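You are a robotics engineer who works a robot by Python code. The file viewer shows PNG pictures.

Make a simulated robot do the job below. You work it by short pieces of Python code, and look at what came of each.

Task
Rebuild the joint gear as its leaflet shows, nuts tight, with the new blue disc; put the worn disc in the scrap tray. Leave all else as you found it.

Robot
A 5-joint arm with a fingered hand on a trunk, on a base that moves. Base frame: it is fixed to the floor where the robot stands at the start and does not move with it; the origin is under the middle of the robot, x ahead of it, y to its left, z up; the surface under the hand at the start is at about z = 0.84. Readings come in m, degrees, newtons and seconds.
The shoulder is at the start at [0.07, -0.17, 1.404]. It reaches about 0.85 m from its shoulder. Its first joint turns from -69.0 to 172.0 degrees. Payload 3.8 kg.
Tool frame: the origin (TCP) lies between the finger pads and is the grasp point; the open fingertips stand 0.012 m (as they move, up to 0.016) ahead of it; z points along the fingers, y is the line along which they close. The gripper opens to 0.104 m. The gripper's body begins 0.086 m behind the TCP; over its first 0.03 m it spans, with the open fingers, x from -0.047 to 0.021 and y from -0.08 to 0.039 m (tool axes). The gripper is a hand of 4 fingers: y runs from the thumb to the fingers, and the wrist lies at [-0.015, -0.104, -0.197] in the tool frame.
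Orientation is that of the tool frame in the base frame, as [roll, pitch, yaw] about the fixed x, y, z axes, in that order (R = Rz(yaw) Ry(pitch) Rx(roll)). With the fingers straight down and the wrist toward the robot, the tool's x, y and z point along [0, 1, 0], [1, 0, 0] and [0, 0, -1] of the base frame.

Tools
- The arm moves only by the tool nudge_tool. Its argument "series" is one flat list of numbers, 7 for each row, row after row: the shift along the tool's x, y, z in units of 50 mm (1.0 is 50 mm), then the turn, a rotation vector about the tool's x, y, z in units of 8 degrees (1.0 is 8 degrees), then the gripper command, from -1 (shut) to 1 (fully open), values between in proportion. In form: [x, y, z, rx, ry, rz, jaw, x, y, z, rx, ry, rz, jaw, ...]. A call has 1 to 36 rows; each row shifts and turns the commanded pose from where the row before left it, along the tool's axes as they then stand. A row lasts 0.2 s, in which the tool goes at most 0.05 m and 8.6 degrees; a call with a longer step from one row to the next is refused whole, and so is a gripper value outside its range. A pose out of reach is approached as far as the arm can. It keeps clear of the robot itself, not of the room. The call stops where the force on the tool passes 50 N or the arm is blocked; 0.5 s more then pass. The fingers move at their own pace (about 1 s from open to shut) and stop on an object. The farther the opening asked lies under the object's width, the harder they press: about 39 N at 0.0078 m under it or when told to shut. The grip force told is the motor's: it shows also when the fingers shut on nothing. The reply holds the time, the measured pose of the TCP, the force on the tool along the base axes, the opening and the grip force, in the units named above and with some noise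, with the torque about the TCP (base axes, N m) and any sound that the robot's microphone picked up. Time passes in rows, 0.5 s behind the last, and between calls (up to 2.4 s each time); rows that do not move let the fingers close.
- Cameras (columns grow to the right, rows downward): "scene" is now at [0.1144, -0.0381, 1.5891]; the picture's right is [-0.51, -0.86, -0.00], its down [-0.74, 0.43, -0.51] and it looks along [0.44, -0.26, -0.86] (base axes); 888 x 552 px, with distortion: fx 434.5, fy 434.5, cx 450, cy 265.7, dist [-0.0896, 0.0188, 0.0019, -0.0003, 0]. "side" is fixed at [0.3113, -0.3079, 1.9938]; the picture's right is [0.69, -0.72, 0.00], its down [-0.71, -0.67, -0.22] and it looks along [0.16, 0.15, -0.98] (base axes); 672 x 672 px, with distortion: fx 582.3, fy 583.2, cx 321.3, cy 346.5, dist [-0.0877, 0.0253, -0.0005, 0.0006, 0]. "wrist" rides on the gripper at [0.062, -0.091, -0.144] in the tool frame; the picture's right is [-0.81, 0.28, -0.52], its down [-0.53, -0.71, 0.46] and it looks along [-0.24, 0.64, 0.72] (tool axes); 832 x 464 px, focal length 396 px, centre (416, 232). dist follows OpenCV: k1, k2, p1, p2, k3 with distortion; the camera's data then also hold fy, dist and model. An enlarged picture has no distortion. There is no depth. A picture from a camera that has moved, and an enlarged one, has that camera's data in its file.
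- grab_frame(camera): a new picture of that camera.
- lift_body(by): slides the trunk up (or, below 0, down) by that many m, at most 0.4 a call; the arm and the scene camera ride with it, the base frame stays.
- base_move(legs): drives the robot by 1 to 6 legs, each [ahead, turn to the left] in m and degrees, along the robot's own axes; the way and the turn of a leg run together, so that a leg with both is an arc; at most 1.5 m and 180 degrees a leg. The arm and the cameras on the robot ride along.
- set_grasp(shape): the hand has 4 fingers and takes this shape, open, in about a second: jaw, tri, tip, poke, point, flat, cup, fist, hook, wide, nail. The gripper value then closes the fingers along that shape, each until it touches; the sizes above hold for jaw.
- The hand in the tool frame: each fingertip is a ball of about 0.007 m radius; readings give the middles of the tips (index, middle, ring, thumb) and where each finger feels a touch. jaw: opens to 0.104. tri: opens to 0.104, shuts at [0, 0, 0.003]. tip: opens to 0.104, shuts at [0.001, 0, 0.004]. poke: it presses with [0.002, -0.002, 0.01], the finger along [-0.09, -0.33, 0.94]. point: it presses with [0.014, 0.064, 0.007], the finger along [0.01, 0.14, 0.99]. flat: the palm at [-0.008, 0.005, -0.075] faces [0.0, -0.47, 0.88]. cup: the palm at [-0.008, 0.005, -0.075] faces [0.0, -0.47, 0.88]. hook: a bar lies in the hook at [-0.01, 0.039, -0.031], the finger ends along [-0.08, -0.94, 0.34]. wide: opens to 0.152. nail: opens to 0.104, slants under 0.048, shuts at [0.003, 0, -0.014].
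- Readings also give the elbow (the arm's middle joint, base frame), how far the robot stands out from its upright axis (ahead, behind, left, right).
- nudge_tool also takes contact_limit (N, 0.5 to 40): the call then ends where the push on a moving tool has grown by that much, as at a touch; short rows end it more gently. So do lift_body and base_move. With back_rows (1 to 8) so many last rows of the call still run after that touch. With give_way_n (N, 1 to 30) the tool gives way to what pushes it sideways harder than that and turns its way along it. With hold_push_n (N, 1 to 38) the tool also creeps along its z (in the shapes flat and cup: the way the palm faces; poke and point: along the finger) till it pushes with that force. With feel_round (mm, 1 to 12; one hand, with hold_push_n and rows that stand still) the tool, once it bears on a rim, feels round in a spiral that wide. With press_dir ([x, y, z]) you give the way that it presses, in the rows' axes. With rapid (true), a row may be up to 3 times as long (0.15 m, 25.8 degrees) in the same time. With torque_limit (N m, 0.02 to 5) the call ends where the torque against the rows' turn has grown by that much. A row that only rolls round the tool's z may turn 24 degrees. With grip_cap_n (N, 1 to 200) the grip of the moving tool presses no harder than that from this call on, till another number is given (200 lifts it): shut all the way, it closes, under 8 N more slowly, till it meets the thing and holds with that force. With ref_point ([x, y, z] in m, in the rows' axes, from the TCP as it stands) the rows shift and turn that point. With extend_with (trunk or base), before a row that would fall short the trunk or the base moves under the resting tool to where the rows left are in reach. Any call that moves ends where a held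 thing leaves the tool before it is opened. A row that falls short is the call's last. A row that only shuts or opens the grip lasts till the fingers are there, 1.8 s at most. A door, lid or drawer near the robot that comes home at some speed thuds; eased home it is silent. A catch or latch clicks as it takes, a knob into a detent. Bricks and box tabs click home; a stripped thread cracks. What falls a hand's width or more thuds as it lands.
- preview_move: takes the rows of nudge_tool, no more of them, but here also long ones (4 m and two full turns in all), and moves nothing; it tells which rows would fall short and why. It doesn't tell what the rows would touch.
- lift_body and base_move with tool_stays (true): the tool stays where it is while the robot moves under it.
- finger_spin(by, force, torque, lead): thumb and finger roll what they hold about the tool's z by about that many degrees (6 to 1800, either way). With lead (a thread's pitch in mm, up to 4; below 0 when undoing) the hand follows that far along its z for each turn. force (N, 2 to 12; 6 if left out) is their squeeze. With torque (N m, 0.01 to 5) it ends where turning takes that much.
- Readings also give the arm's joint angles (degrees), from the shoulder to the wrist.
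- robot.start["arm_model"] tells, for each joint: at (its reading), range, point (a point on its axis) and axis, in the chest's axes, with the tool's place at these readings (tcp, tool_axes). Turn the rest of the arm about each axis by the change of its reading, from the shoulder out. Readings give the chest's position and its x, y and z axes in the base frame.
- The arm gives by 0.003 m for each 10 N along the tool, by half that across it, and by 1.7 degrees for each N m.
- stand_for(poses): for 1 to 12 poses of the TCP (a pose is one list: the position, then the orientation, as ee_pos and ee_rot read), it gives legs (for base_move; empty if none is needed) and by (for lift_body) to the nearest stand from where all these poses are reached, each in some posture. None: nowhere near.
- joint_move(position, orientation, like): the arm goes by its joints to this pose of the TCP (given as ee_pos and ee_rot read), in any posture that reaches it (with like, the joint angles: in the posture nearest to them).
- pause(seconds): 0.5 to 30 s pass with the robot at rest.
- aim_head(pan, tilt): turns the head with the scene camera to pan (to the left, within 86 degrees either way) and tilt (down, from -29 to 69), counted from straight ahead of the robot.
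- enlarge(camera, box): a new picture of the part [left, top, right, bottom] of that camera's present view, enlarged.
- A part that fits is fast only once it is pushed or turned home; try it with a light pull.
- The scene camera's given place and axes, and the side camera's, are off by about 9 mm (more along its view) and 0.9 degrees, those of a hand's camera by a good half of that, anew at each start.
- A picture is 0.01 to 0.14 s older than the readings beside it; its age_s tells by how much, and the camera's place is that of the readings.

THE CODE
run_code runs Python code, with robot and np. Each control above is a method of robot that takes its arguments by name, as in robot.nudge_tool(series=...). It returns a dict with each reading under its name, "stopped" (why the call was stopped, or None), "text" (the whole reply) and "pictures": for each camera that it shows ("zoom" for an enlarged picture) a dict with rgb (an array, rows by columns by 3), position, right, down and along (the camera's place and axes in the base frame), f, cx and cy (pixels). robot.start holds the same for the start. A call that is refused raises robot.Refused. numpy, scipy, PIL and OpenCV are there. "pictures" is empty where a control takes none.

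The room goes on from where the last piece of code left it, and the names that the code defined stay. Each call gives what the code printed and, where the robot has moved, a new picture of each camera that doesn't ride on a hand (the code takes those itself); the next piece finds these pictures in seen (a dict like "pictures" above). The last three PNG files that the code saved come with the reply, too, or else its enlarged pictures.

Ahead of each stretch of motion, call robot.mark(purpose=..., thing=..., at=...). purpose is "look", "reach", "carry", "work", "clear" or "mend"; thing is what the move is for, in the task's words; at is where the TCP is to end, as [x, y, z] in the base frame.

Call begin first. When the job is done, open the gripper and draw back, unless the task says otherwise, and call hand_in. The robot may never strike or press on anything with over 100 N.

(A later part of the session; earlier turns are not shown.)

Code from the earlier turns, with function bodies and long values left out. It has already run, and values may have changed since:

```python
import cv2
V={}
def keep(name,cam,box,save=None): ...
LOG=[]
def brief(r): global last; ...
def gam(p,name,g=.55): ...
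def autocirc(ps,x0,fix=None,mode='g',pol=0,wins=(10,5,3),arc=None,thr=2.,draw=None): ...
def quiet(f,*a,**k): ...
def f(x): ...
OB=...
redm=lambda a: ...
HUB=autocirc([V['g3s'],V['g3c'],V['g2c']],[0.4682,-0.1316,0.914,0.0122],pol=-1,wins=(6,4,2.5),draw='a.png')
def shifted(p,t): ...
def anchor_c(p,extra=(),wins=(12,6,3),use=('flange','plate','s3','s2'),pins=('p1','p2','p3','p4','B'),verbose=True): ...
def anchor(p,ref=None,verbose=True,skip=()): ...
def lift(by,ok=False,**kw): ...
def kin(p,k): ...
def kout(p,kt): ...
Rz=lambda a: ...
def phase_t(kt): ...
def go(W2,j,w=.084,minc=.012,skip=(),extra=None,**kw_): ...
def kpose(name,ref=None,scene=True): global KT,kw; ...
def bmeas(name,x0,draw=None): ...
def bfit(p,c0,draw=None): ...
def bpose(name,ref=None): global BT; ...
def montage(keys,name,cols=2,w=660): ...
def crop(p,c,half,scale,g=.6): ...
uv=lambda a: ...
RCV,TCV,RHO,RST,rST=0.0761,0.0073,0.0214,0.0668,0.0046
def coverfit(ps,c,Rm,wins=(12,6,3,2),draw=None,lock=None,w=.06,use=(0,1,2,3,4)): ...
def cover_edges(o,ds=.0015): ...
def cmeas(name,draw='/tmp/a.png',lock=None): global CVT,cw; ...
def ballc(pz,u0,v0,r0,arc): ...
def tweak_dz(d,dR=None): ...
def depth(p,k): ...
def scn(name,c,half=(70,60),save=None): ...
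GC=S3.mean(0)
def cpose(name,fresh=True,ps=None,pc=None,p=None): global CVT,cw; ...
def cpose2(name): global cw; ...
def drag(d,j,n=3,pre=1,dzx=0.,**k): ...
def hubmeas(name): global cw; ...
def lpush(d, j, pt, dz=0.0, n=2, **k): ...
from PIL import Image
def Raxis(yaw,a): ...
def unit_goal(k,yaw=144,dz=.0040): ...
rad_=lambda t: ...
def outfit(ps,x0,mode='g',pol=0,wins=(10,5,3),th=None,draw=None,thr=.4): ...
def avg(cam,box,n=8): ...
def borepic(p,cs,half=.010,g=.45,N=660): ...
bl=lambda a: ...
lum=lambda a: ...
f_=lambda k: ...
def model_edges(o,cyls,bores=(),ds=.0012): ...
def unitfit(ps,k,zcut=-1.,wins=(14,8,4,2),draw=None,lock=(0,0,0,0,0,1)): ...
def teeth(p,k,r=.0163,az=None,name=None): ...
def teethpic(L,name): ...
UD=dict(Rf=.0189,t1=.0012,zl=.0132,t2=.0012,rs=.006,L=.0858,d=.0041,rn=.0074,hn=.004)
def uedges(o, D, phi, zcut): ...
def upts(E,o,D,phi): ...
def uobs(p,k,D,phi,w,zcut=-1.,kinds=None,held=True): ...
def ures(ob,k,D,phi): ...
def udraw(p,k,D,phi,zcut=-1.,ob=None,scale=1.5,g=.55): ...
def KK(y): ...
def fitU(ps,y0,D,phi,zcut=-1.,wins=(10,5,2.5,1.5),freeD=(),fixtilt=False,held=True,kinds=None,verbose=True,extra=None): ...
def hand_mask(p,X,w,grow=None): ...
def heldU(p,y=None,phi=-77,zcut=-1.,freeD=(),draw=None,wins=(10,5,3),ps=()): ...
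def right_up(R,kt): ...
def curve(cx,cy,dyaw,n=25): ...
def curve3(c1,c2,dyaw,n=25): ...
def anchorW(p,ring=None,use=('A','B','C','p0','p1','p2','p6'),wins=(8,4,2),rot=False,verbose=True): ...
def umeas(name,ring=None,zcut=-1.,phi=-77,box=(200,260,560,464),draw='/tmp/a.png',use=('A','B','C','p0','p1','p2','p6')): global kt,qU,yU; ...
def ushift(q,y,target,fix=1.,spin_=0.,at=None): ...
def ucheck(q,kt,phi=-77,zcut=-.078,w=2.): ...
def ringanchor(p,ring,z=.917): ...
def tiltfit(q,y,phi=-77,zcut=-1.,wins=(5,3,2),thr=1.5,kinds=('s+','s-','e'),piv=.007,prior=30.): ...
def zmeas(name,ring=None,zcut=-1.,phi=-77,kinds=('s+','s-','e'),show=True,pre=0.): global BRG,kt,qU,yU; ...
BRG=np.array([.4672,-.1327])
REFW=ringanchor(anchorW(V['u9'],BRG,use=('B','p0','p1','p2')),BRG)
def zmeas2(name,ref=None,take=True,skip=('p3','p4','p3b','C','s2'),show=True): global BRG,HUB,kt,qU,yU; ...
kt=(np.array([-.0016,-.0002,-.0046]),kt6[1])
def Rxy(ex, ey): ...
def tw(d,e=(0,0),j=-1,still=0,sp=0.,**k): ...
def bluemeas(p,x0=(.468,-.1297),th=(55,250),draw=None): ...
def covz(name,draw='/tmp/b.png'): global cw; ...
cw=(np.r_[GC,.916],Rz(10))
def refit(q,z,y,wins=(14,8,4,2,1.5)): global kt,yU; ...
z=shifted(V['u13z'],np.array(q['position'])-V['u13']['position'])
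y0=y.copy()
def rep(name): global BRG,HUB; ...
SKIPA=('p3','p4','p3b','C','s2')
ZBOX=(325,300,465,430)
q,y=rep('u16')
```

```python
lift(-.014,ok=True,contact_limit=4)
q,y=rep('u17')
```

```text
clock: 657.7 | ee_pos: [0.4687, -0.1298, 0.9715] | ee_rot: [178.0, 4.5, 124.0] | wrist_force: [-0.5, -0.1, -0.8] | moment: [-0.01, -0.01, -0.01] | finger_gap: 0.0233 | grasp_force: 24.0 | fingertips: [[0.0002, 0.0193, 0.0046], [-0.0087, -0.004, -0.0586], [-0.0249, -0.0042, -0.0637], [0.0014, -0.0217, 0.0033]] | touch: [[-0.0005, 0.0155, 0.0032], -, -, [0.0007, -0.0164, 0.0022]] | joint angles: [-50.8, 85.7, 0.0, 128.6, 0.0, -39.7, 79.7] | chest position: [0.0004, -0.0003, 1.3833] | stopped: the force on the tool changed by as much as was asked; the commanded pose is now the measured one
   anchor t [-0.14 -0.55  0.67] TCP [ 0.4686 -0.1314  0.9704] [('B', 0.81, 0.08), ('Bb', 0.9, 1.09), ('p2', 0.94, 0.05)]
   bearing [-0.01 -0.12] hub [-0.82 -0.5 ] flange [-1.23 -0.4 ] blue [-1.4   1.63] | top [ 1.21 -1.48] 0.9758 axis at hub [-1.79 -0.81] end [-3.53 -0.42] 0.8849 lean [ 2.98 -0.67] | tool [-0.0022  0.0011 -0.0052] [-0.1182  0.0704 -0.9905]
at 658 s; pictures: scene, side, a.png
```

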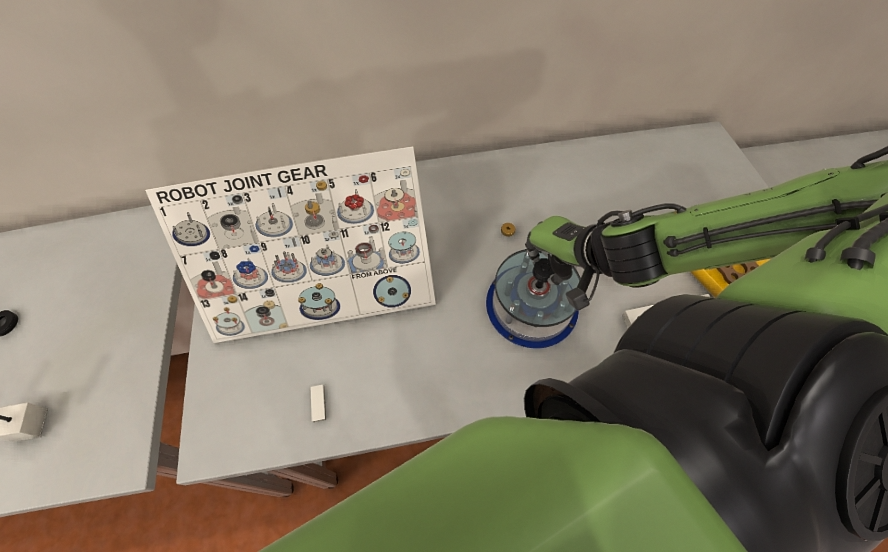

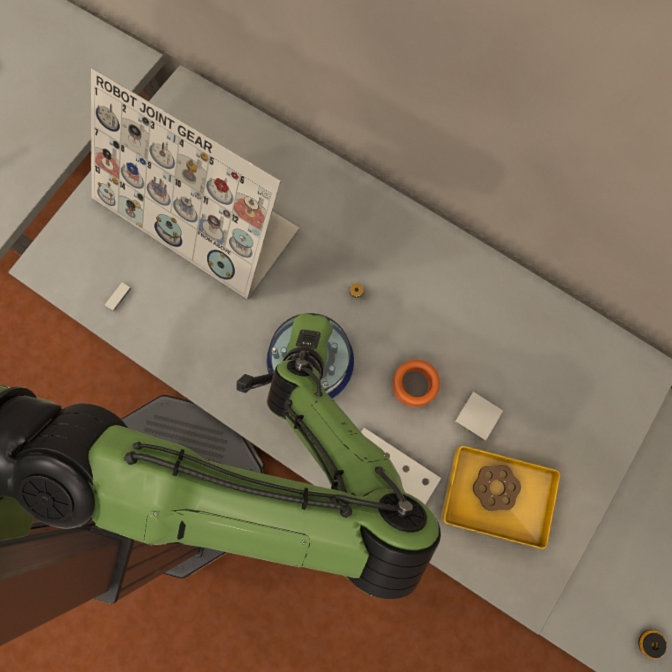

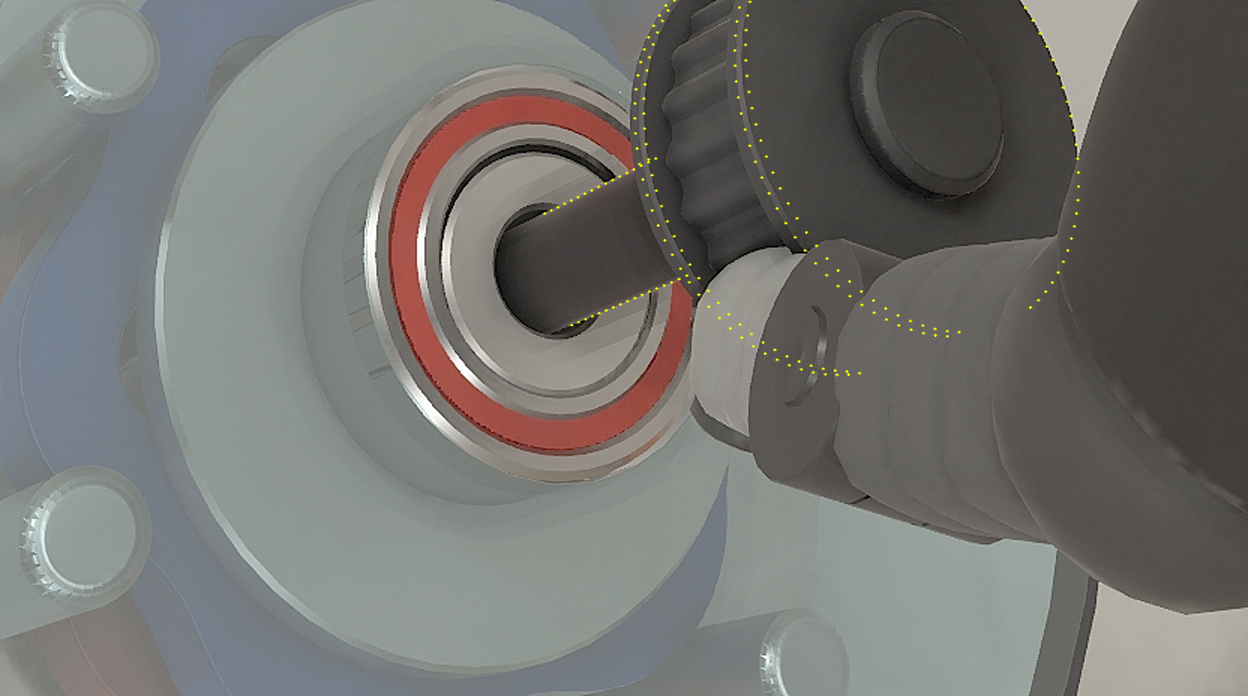

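```python
lift(-.008,ok=True,contact_limit=9)
q,y=rep('u18')
```

```text
clock: 658.8 | ee_pos: [0.4689, -0.1306, 0.9631] | ee_rot: [178.0, 4.6, 124.0] | wrist_force: [0.0, -0.9, -0.5] | moment: [0.02, 0.01, 0.01] | finger_gap: 0.0233 | grasp_force: 23.8 | fingertips: [[-0.0001, 0.0195, 0.0038], [-0.0087, -0.004, -0.0586], [-0.0249, -0.0042, -0.0637], [-0.0004, -0.021, 0.0036]] | touch: [[-0.0003, 0.0162, 0.0034], -, -, [-0.0014, -0.0168, 0.001]] | joint angles: [-50.7, 85.9, 0.0, 128.7, 0.0, -39.7, 79.9] | chest position: [-0.0003, 0.0, 1.3765]
   anchor t [-1.13 -0.17  2.27] TCP [ 0.4678 -0.1311  0.9647] [('B', 0.81, 0.15), ('Bb', 0.81, 1.43), ('p2', 0.94, 0.03)]
   bearing [ 0.58 -0.34] hub [-0.14 -0.88] flange [-0.91 -0.49] blue [-1.4   1.88] | top [ 1.76 -1.  ] 0.97 axis at hub [-0.1  -1.24] end [-1.51 -1.42] 0.8791 lean [2.06 0.27] | tool [-0.0028  0.0023 -0.0051] [-0.0958  0.0676 -0.9931]
at 659 s; pictures: scene, side, a.png
```

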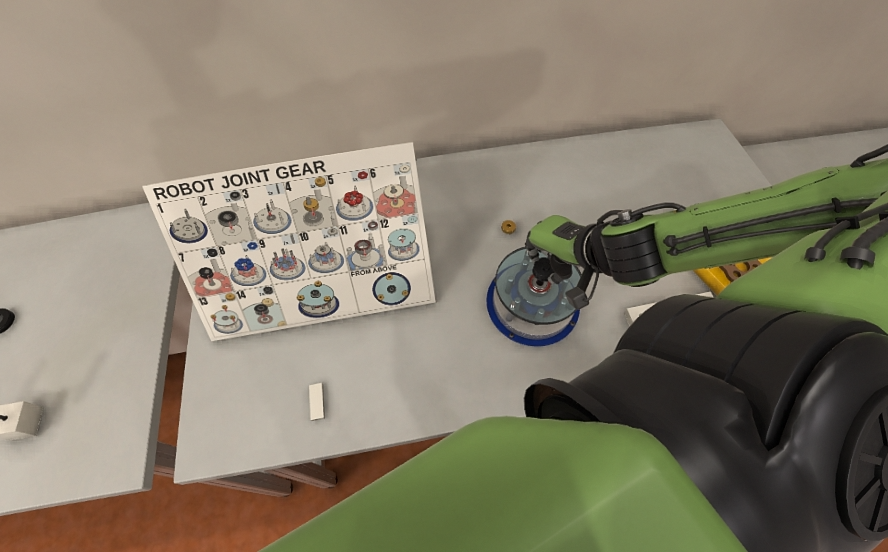

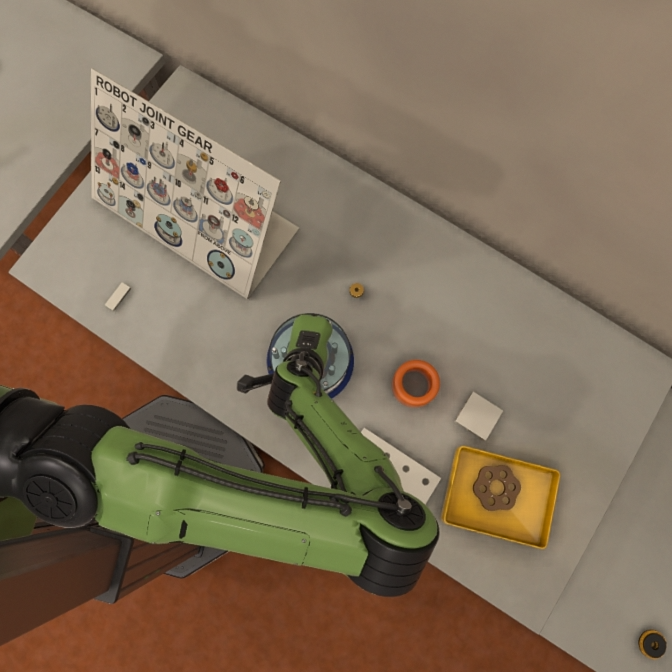

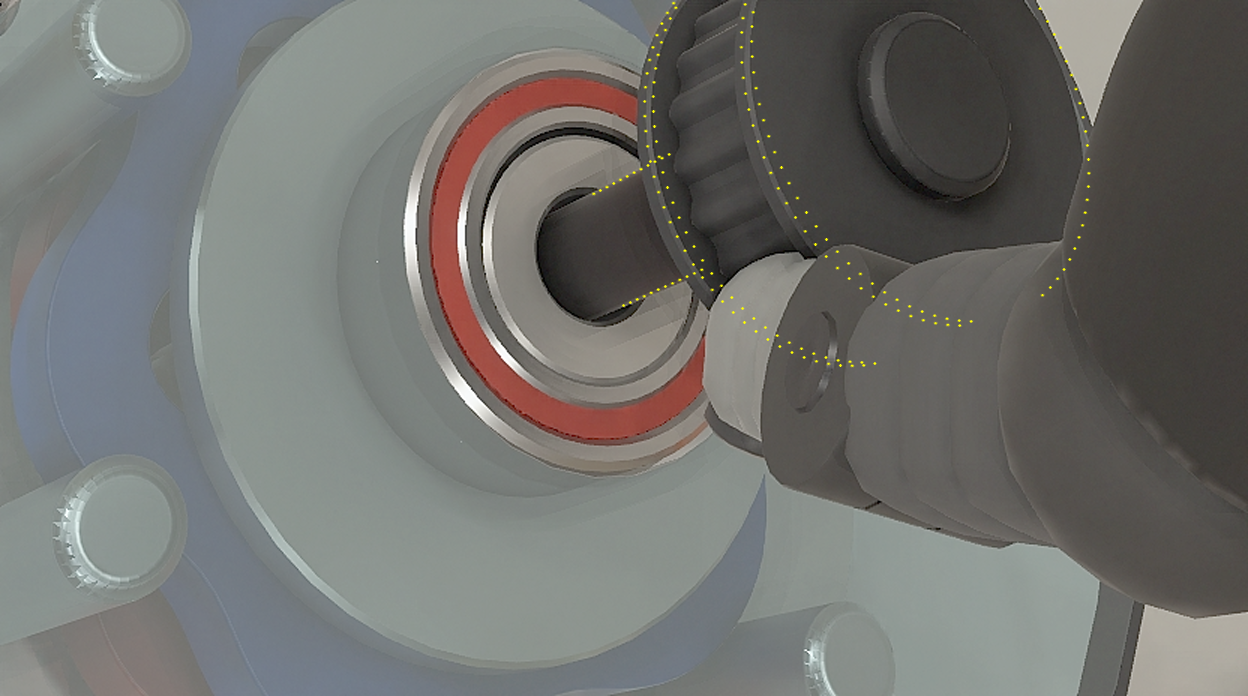

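```python
tw((-.0015,.0006))
lift(-.026,ok=True,contact_limit=9)
p=keep('u19','wrist',(200,200,560,430));gam(p,'/tmp/a.png',.6)
pc=scn('u19c',[*GC,.91],(55,45));gam(pc,'/tmp/b.png',.7)
```

```text
dz mm 0.2
clock: 659.5 | ee_pos: [0.468, -0.1303, 0.9639] | ee_rot: [178.0, 4.6, 124.0] | wrist_force: [0.0, -0.3, -2.3] | moment: [0.02, -0.04, 0.0] | finger_gap: 0.0233 | grasp_force: 23.9 | fingertips: [[-0.0001, 0.0195, 0.0038], [-0.0087, -0.004, -0.0586], [-0.0249, -0.0042, -0.0637], [-0.0004, -0.021, 0.0036]] | touch: [[0.0007, 0.0162, 0.0036], -, -, [-0.0011, -0.017, 0.0015]] | joint angles: [-50.7, 85.5, 0.0, 129.0, 0.0, -40.1, 79.5] | joints allow a turn about the tool's z of: [0.0, 0.0] | chest position: [-0.0, -0.0001, 1.3765]
clock: 661.5 | ee_pos: [0.4678, -0.1294, 0.939] | ee_rot: [177.8, 4.5, 124.0] | wrist_force: [0.3, 1.2, -0.4] | moment: [0.05, -0.08, -0.04] | finger_gap: 0.0233 | grasp_force: 23.8 | fingertips: [[-0.0001, 0.0195, 0.0038], [-0.0087, -0.004, -0.0586], [-0.0249, -0.0042, -0.0637], [-0.0012, -0.0214, 0.0025]] | touch: [[0.0005, 0.015, 0.0034], -, -, [-0.0013, -0.0173, 0.0006]] | joint angles: [-50.6, 85.4, 0.0, 129.0, 0.0, -40.0, 79.5] | chest position: [-0.0006, -0.0009, 1.3489]
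at 662 s; pictures: scene, side, a.png, b.png
```

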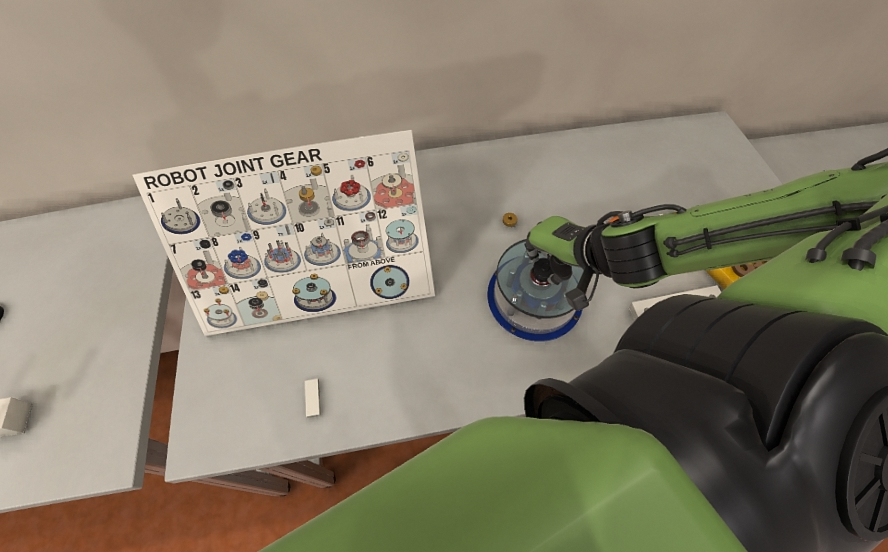

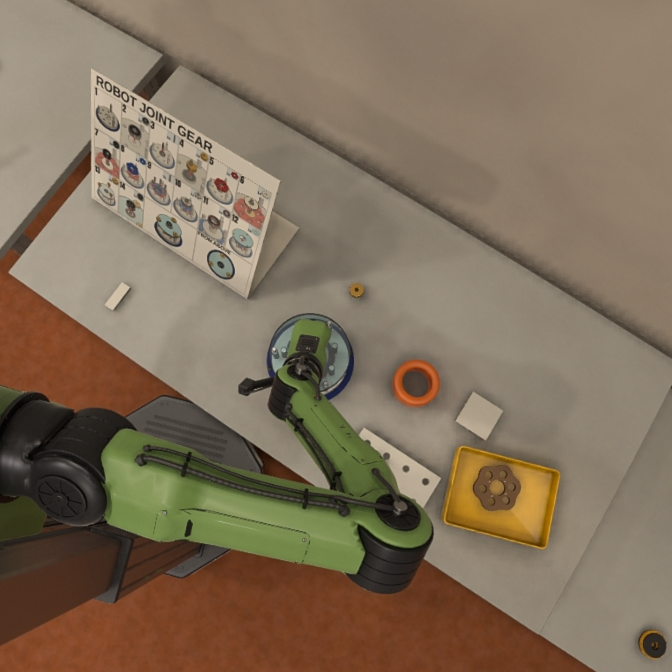

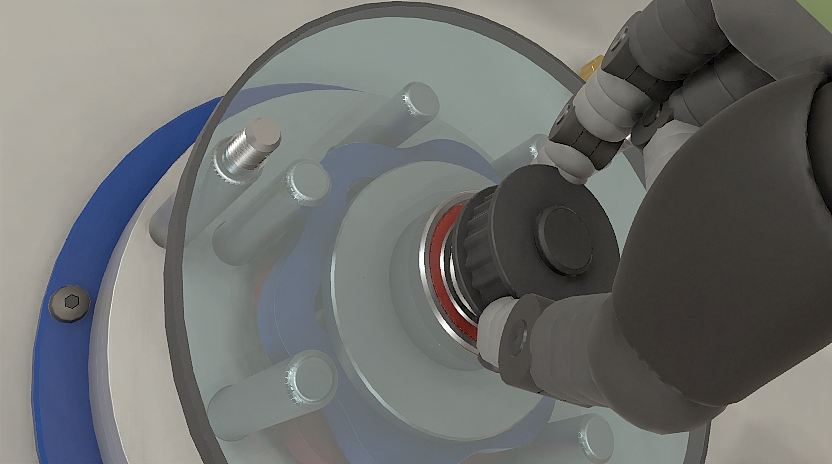

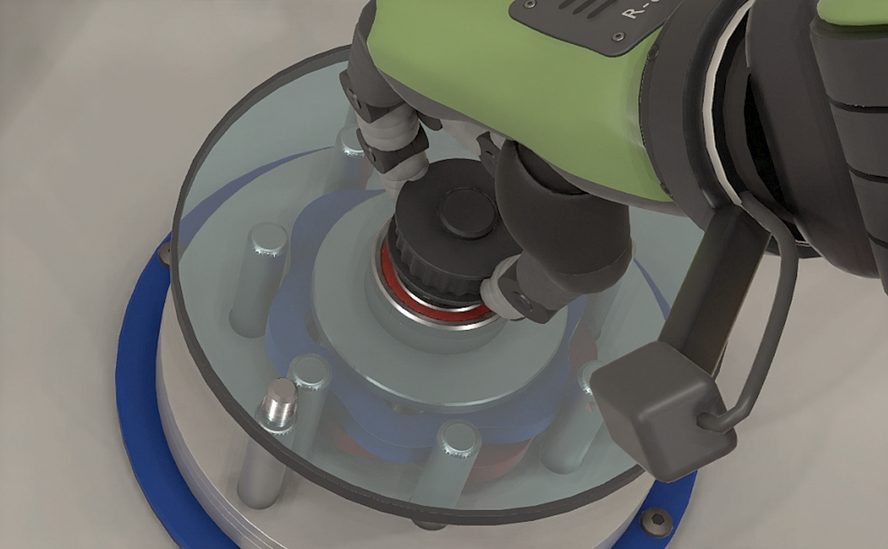

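```python
lift(-.013,ok=True,contact_limit=10)
p=keep('u20','wrist',(200,200,560,430));gam(p,'/tmp/a.png',.6)
pc=scn('u20c',[*GC,.91],(55,45));gam(pc,'/tmp/b.png',.7)
def pulleyz(p,name=None):
    q=anchor_c(p,use=('flange','s3'));k=kout(q,kt);y,D,obs=fitU([q],np.r_[k[0],0,0],UD,-77,zcut=-.02,wins=(10,5,2.5,1.5),kinds=('tf','tb','lb'),fixtilt=True);return q,y
q,y=pulleyz(V['u19']);q,y=pulleyz(V['u20'])
```

```text
clock: 662.9 | ee_pos: [0.4676, -0.1288, 0.9314] | ee_rot: [178.1, 4.5, 123.9] | wrist_force: [0.0, 0.3, 2.5] | moment: [0.01, -0.03, -0.01] | finger_gap: 0.0232 | grasp_force: 23.8 | fingertips: [[-0.0001, 0.0195, 0.0038], [-0.0087, -0.004, -0.0586], [-0.0249, -0.0042, -0.0637], [-0.0012, -0.0214, 0.0025]] | touch: [[0.0001, 0.0158, 0.003], -, -, [-0.0012, -0.0173, 0.0022]] | joint angles: [-50.8, 86.6, 0.0, 129.4, 0.0, -40.4, 80.6] | chest position: [-0.0002, -0.0004, 1.3396] | stopped: the force on the tool changed by as much as was asked; the commanded pose is now the measured one
   t mm [ 1.29 -0.67 -0.04] [(36, 38, 0.03), (22, 30, 0.09)]
   unit [ 0.4696 -0.1312  0.943 ] lean deg [ 0. -0.] end [ 0.4696 -0.1312  0.852 ] {} {'tf': (21, -0.0, 0.12), 'tb': (18, 0.19, 0.19), 'lb': (16, -0.13, 0.37)}
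   t mm [ 0.06  0.67 -1.62] [(35, 37, 0.02), (20, 30, 0.09)]
   unit [ 0.4755 -0.1307  0.9309] lean deg [0. 0.] end [ 0.4755 -0.1307  0.8399] {} {'tf': (20, 0.06, 0.22), 'tb': (21, 0.16, 0.17), 'lb': (23, -0.05, 0.12)}
at 663 s; pictures: scene, side, a.png, b.png
```

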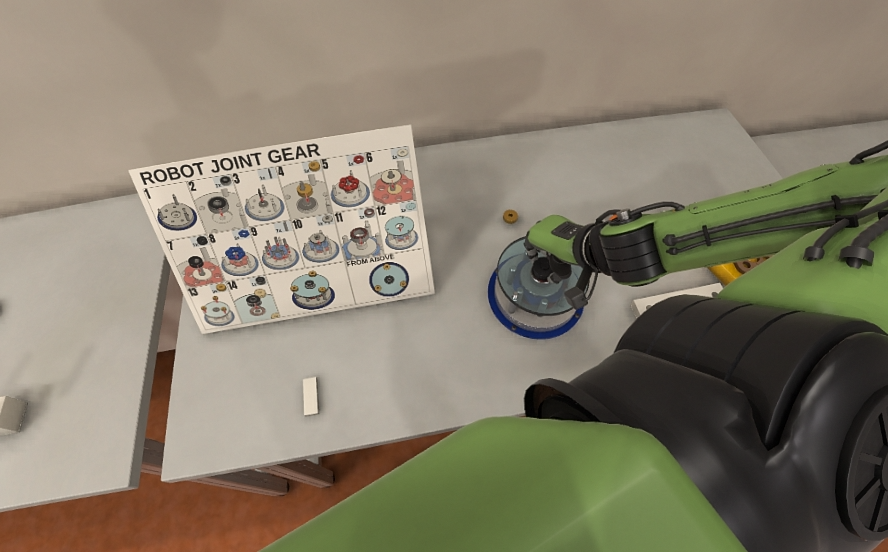

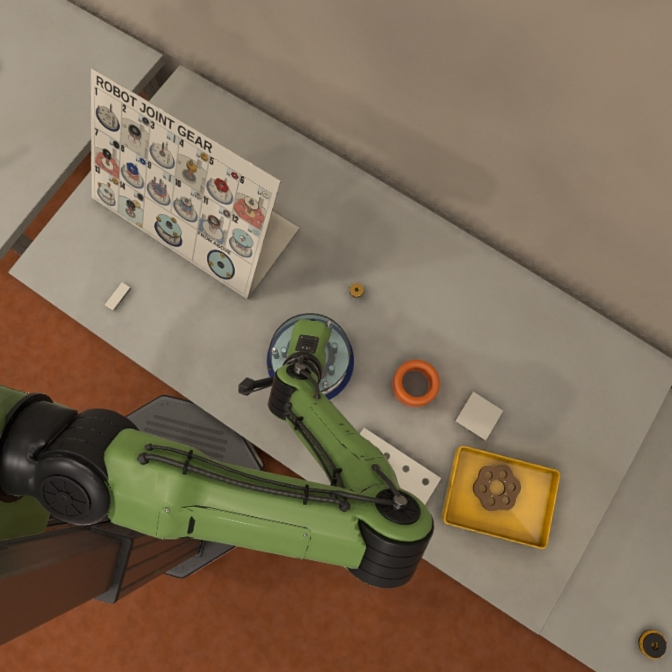

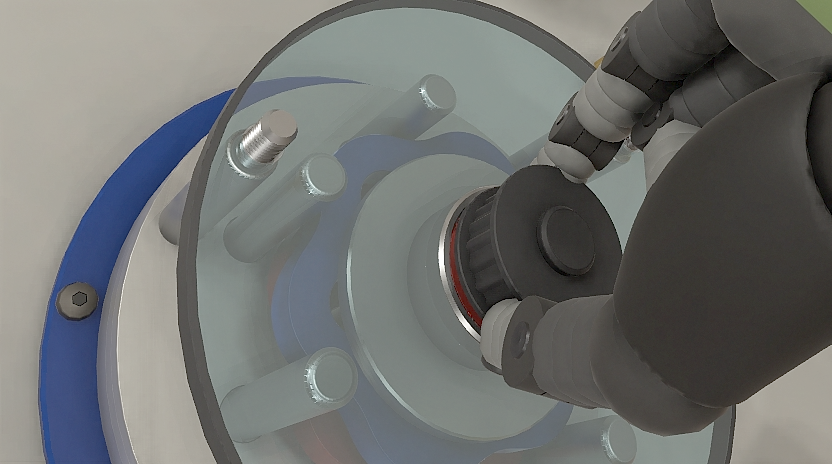

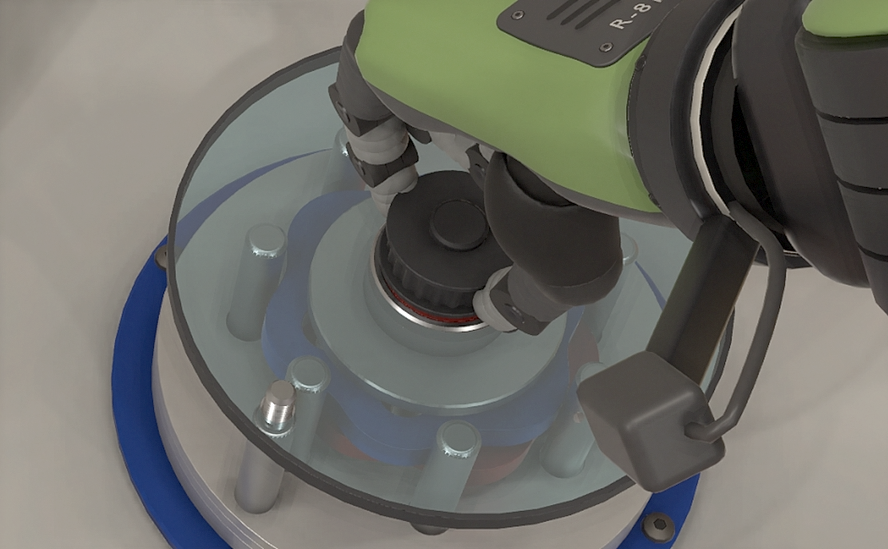

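```python
for i in range(5,29):
    r=LOG[i];print(i,np.round(r['ee_pos'],4),r.get('wrist_force'),r.get('mean force'),r.get('grasp_force'),[l for l in r['text'].split('\n') if 'sound' in l or 'heard' in l or 'click' in l])
print([l for r in LOG[-14:] for l in r['text'].split('\n') if 'sound' in l or 'heard' in l or 'click' in l])
V['u20z']=keep('u20z','wrist',(340,235,540,385))
a=crop(V['w14_hub'],[*GC,.92],V['w14_hub']['f']*.2,330/(V['w14_hub']['f']*.2),.6)[0];b=crop(V['u20z'],[*GC,.92],V['u20z']['f']*.2,330/(V['u20z']['f']*.2),.6)[0]
Image.fromarray(np.hstack([cv2.resize(a,(660,660)),cv2.resize(b,(660,660))])).save('/tmp/a.png')
```

```text
5 [ 0.4682 -0.1312  0.9345] [1.4, 0.4, -0.2] None 0.1 []
6 [ 0.4686 -0.1313  0.9342] [1.5, 1.6, 0.7] [0.23, 0.24, 0.12] 24.0 []
7 [ 0.4683 -0.1311  0.9738] [1.5, 1.5, -2.2] None 25.0 []
8 [ 0.4697 -0.1295  0.958 ] [1.1, -0.3, -1.3] None 24.6 []
9 [ 0.4686 -0.1317  0.955 ] [1.5, 0.3, -0.9] [1.31, 0.7, -0.77] 4.4 []
10 [ 0.4677 -0.1312  0.932 ] [1.2, 1.4, -0.6] None 7.0 []
11 [ 0.4672 -0.1316  0.9319] [-0.5, 0.3, 0.3] [0.41, 0.31, -0.21] 0.2 []
12 [ 0.4672 -0.1298  0.9355] [0.5, -0.2, 0.3] None 0.0 []
13 [ 0.4676 -0.1301  0.9353] [0.0, 0.7, 0.7] [0.17, 0.31, -0.18] 2.6 []
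14 [ 0.4693 -0.1303  0.9554] [-0.5, -0.7, -1.4] None 2.6 []
15 [ 0.4684 -0.1307  0.9604] [-0.4, 0.1, -1.7] None 2.2 []
16 [ 0.468  -0.1313  0.9376] [-0.1, 0.2, -1.6] None 2.8 []
17 [ 0.4682 -0.1313  0.9374] [0.0, -0.2, -1.8] [0.09, 0.54, -1.05] 15.8 []
18 [ 0.4699 -0.1277  0.9319] [-0.5, 0.1, 3.5] None 16.5 []
19 [ 0.47   -0.1276  0.9319] [-1.2, -1.0, 4.7] [-0.89, -0.19, 3.98] 16.4 []
20 [ 0.4691 -0.1281  0.9328] [0.5, 1.2, -1.2] None 15.4 []
21 [ 0.469  -0.1288  0.9328] [1.4, 1.2, 3.4] None 12.2 []
22 [ 0.4701 -0.1296  0.9408] [0.8, 1.9, -1.8] None 11.7 []
23 [ 0.4701 -0.1295  0.9408] [1.4, 1.7, -1.3] [1.67, 1.21, -1.91] 12.0 []
24 [ 0.4666 -0.1302  0.9395] [3.2, 1.9, 0.4] [2.35, 2.22, 0.83] 2.0 []
25 [ 0.4673 -0.1306  0.9346] [2.1, 1.0, -0.2] None 2.5 []
26 [ 0.4673 -0.1309  0.9345] [-0.1, 0.9, -0.4] [0.3, 0.12, -0.37] 0.0 []
27 [ 0.4674 -0.131   0.9343] [0.3, -0.2, 0.1] [0.17, 0.13, 0.1] 3.7 []
28 [ 0.467  -0.1298  1.0534] [-0.6, 0.4, -1.5] None 2.8 []
[]
at 663 s; pictures: a.png
```

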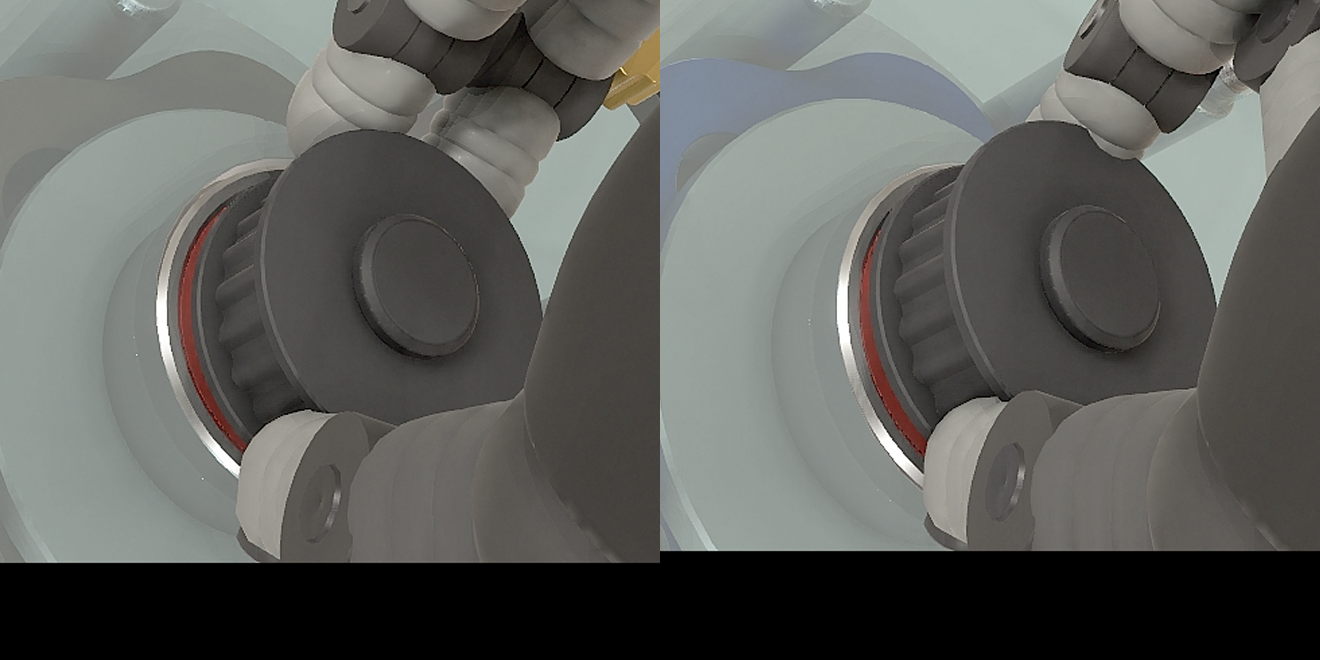

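```python
robot.mark(purpose='work',thing='pulley with its shaft',at=[float(GC[0]),float(GC[1]),.93])
lift(-.008,ok=True,contact_limit=20)
V['u21z']=keep('u21z','wrist',(340,235,540,385))
r=robot.pause(seconds=.5);brief(r)
a=crop(V['u20z'],[*GC,.92],V['u20z']['f']*.2,330/(V['u20z']['f']*.2),.6)[0];b=crop(V['u21z'],[*GC,.92],V['u21z']['f']*.2,330/(V['u21z']['f']*.2),.6)[0]
Image.fromarray(np.hstack([cv2.resize(a,(660,660)),cv2.resize(b,(660,660))])).save('/tmp/a.png')
```

```text
clock: 664.1 | ee_pos: [0.4689, -0.1271, 0.9308] | ee_rot: [178.3, 4.7, 124.1] | wrist_force: [-0.2, -0.8, 5.0] | moment: [-0.02, 0.05, -0.02] | finger_gap: 0.0232 | grasp_force: 24.0 | fingertips: [[0.0007, 0.0199, 0.0042], [-0.0087, -0.004, -0.0586], [-0.0249, -0.0042, -0.0637], [-0.0018, -0.0219, 0.0025]] | touch: [[-0.0004, 0.0162, 0.0029], -, -, [-0.0019, -0.0177, 0.0021]] | joint angles: [-51.0, 88.1, 0.0, 129.7, 0.0, -40.8, 82.1] | chest position: [-0.0008, -0.0004, 1.3373] | stopped: the force on the tool changed by as much as was asked; the commanded pose is now the measured one
clock: 664.6 | ee_pos: [0.4688, -0.1273, 0.9307] | ee_rot: [178.2, 4.6, 124.0] | wrist_force: [-0.6, -1.5, 5.3] | mean force: [-0.11, -1.86, 5.26] | moment: [-0.01, 0.03, -0.05] | finger_gap: 0.0235 | grasp_force: 24.4 | fingertips: [[0.0007, 0.0199, 0.0042], [-0.0087, -0.004, -0.0586], [-0.0249, -0.0042, -0.0637], [-0.0009, -0.0223, 0.0018]] | touch: [[0.0002, 0.0165, 0.0027], -, -, [-0.0007, -0.0167, 0.0021]] | joint angles: [-51.1, 88.2, 0.0, 129.6, 0.0, -40.7, 82.2] | chest position: [-0.001, -0.0001, 1.3374]
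at 665 s; pictures: scene, side, a.png
```

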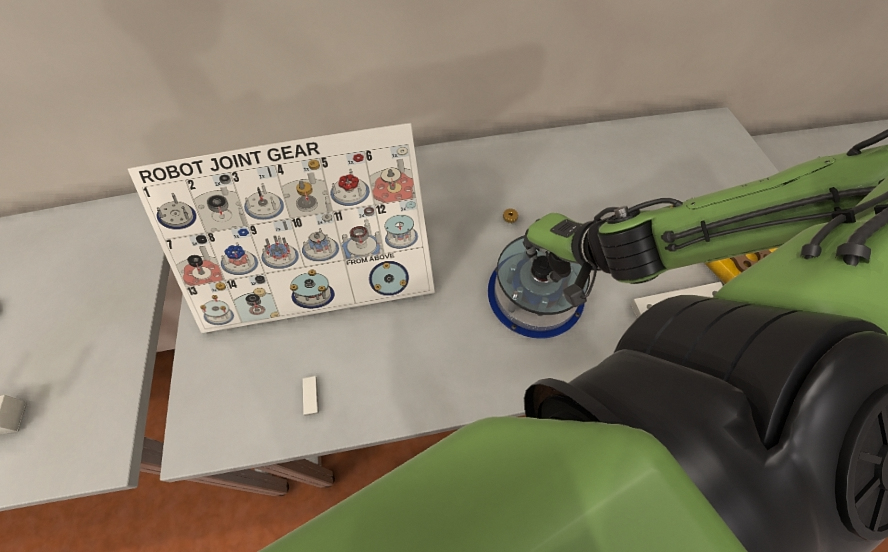

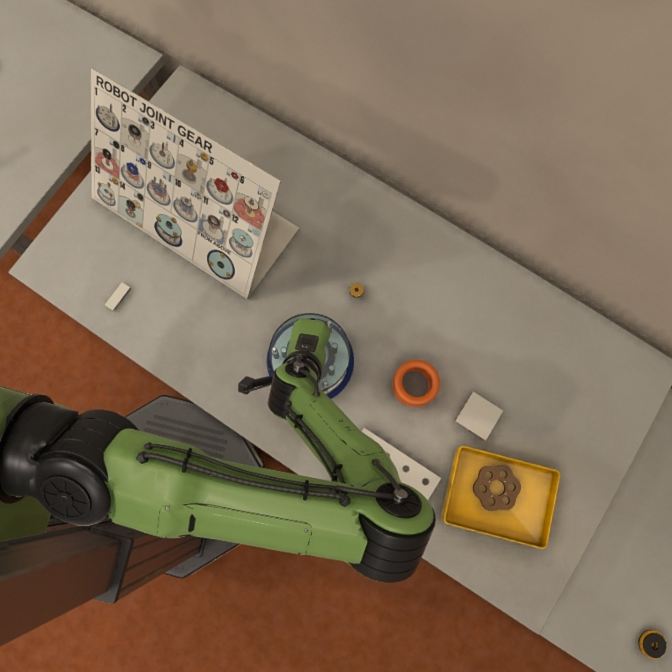

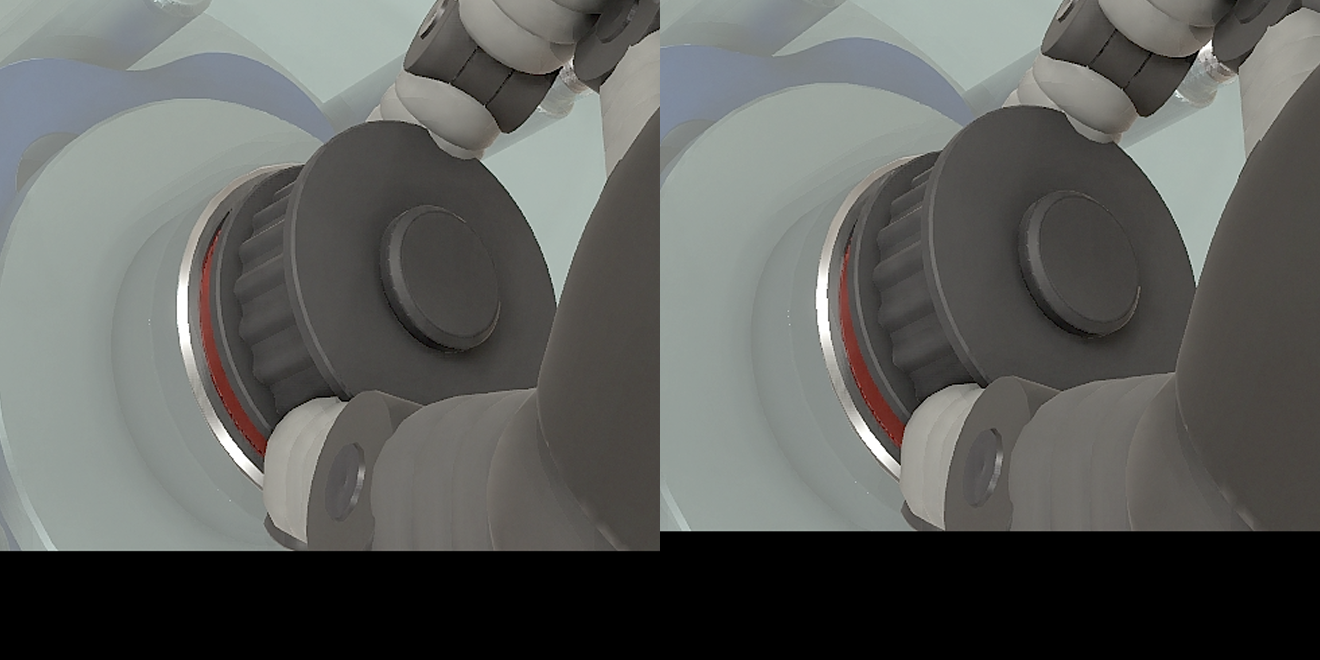

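```python
lift(.0035,ok=True,contact_limit=9)
r=robot.pause(seconds=.5);brief(r)
V['u22z']=keep('u22z','wrist',(340,235,540,385))
a=crop(V['u21z'],[*GC,.92],V['u20z']['f']*.2,330/(V['u20z']['f']*.2),.6)[0];b=crop(V['u22z'],[*GC,.92],V['u21z']['f']*.2,330/(V['u21z']['f']*.2),.6)[0]
Image.fromarray(np.hstack([cv2.resize(a,(660,660)),cv2.resize(b,(660,660))])).save('/tmp/a.png')
```

```text
clock: 665.5 | ee_pos: [0.4696, -0.1278, 0.9324] | ee_rot: [178.3, 4.5, 123.9] | wrist_force: [-0.3, 0.3, -6.6] | moment: [0.03, -0.02, -0.04] | finger_gap: 0.0237 | grasp_force: 24.2 | fingertips: [[0.0007, 0.0199, 0.0042], [-0.0087, -0.004, -0.0586], [-0.0249, -0.0042, -0.0637], [-0.0006, -0.0218, 0.0029]] | touch: [[0.0008, 0.0159, 0.0026], -, -, [-0.0007, -0.0177, 0.0015]] | joint angles: [-51.0, 87.6, 0.0, 129.4, 0.0, -40.5, 81.7] | chest position: [0.0006, -0.0008, 1.3392]
clock: 666.0 | ee_pos: [0.4698, -0.1276, 0.9326] | ee_rot: [178.3, 4.5, 123.9] | wrist_force: [-0.5, 0.4, -6.5] | mean force: [-0.38, -0.45, -5.69] | moment: [0.02, 0.01, -0.05] | finger_gap: 0.0236 | grasp_force: 23.7 | fingertips: [[0.0007, 0.0199, 0.0042], [-0.0087, -0.004, -0.0586], [-0.0249, -0.0042, -0.0637], [-0.002, -0.0215, 0.0027]] | touch: [[0.0004, 0.017, 0.0034], -, -, [-0.002, -0.0182, 0.0004]] | joint angles: [-51.0, 87.6, 0.0, 129.4, 0.0, -40.6, 81.7] | chest position: [0.0008, -0.0007, 1.3393]
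at 666 s; pictures: scene, side, a.png
```

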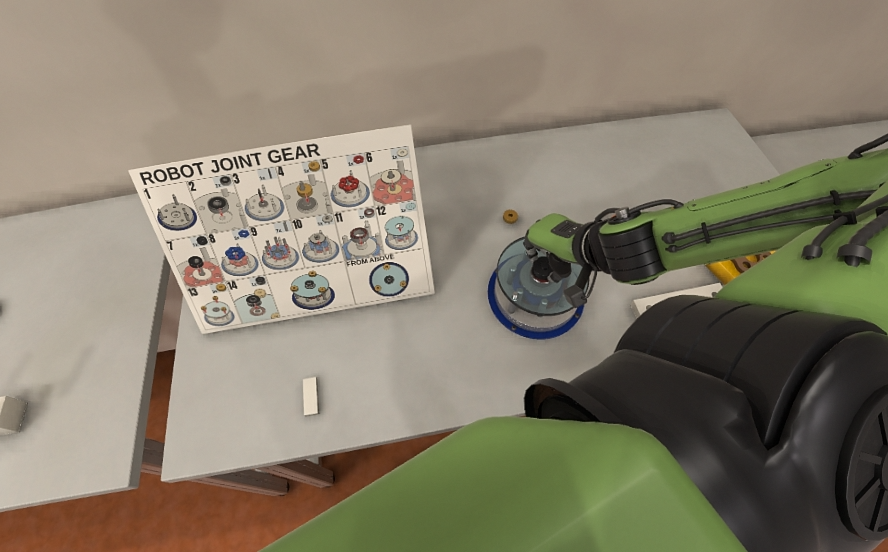

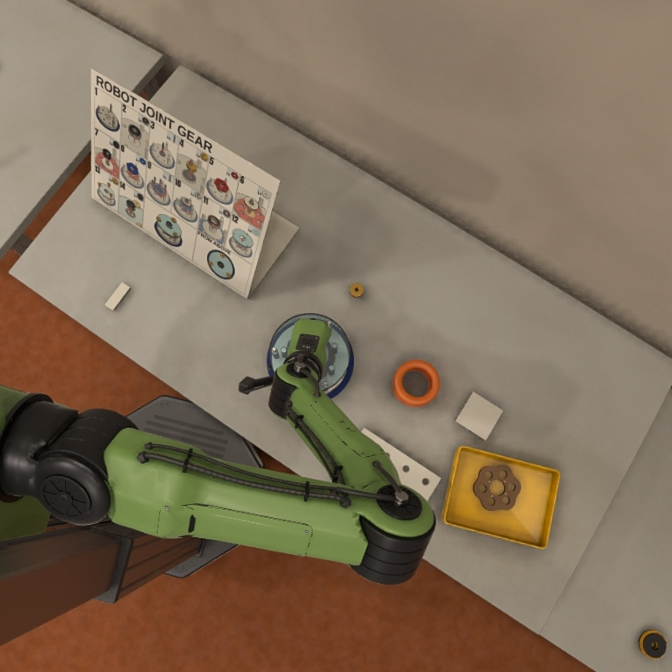

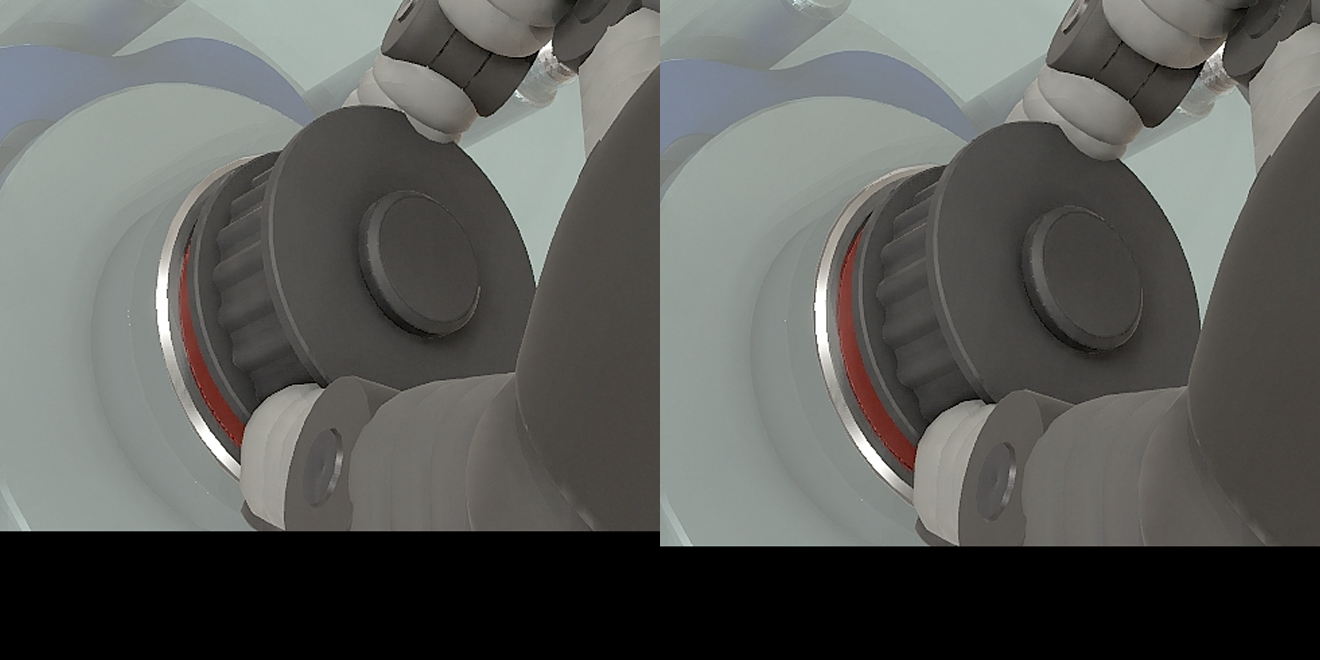

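```python
tw((-.0018,-.0017),still=2)
V['u23z']=keep('u23z','wrist',(340,235,540,385))
a=crop(V['u20z'],[*GC,.92],V['u20z']['f']*.2,330/(V['u20z']['f']*.2),.6)[0];b=crop(V['u23z'],[*GC,.92],V['u21z']['f']*.2,330/(V['u21z']['f']*.2),.6)[0]
Image.fromarray(np.hstack([cv2.resize(a,(660,660)),cv2.resize(b,(660,660))])).save('/tmp/a.png')
```

```text
dz mm -2.6
clock: 666.6 | ee_pos: [0.4682, -0.1275, 0.9309] | ee_rot: [178.1, 4.5, 124.0] | wrist_force: [1.5, 0.9, 1.8] | mean force: [1.74, 0.97, 1.41] | moment: [0.07, -0.05, -0.06] | finger_gap: 0.0236 | grasp_force: 24.5 | fingertips: [[0.0007, 0.0199, 0.0042], [-0.0087, -0.004, -0.0586], [-0.0249, -0.0042, -0.0637], [-0.0024, -0.0225, 0.0033]] | touch: [[-0.0001, 0.0155, 0.0022], -, -, [-0.0015, -0.0165, 0.0007]] | joint angles: [-50.8, 86.7, 0.0, 129.4, 0.0, -40.5, 80.7] | joints allow a turn about the tool's z of: [0.0, 0.0] | chest position: [0.0004, -0.0004, 1.3395]
at 667 s; pictures: scene, side, a.png
```

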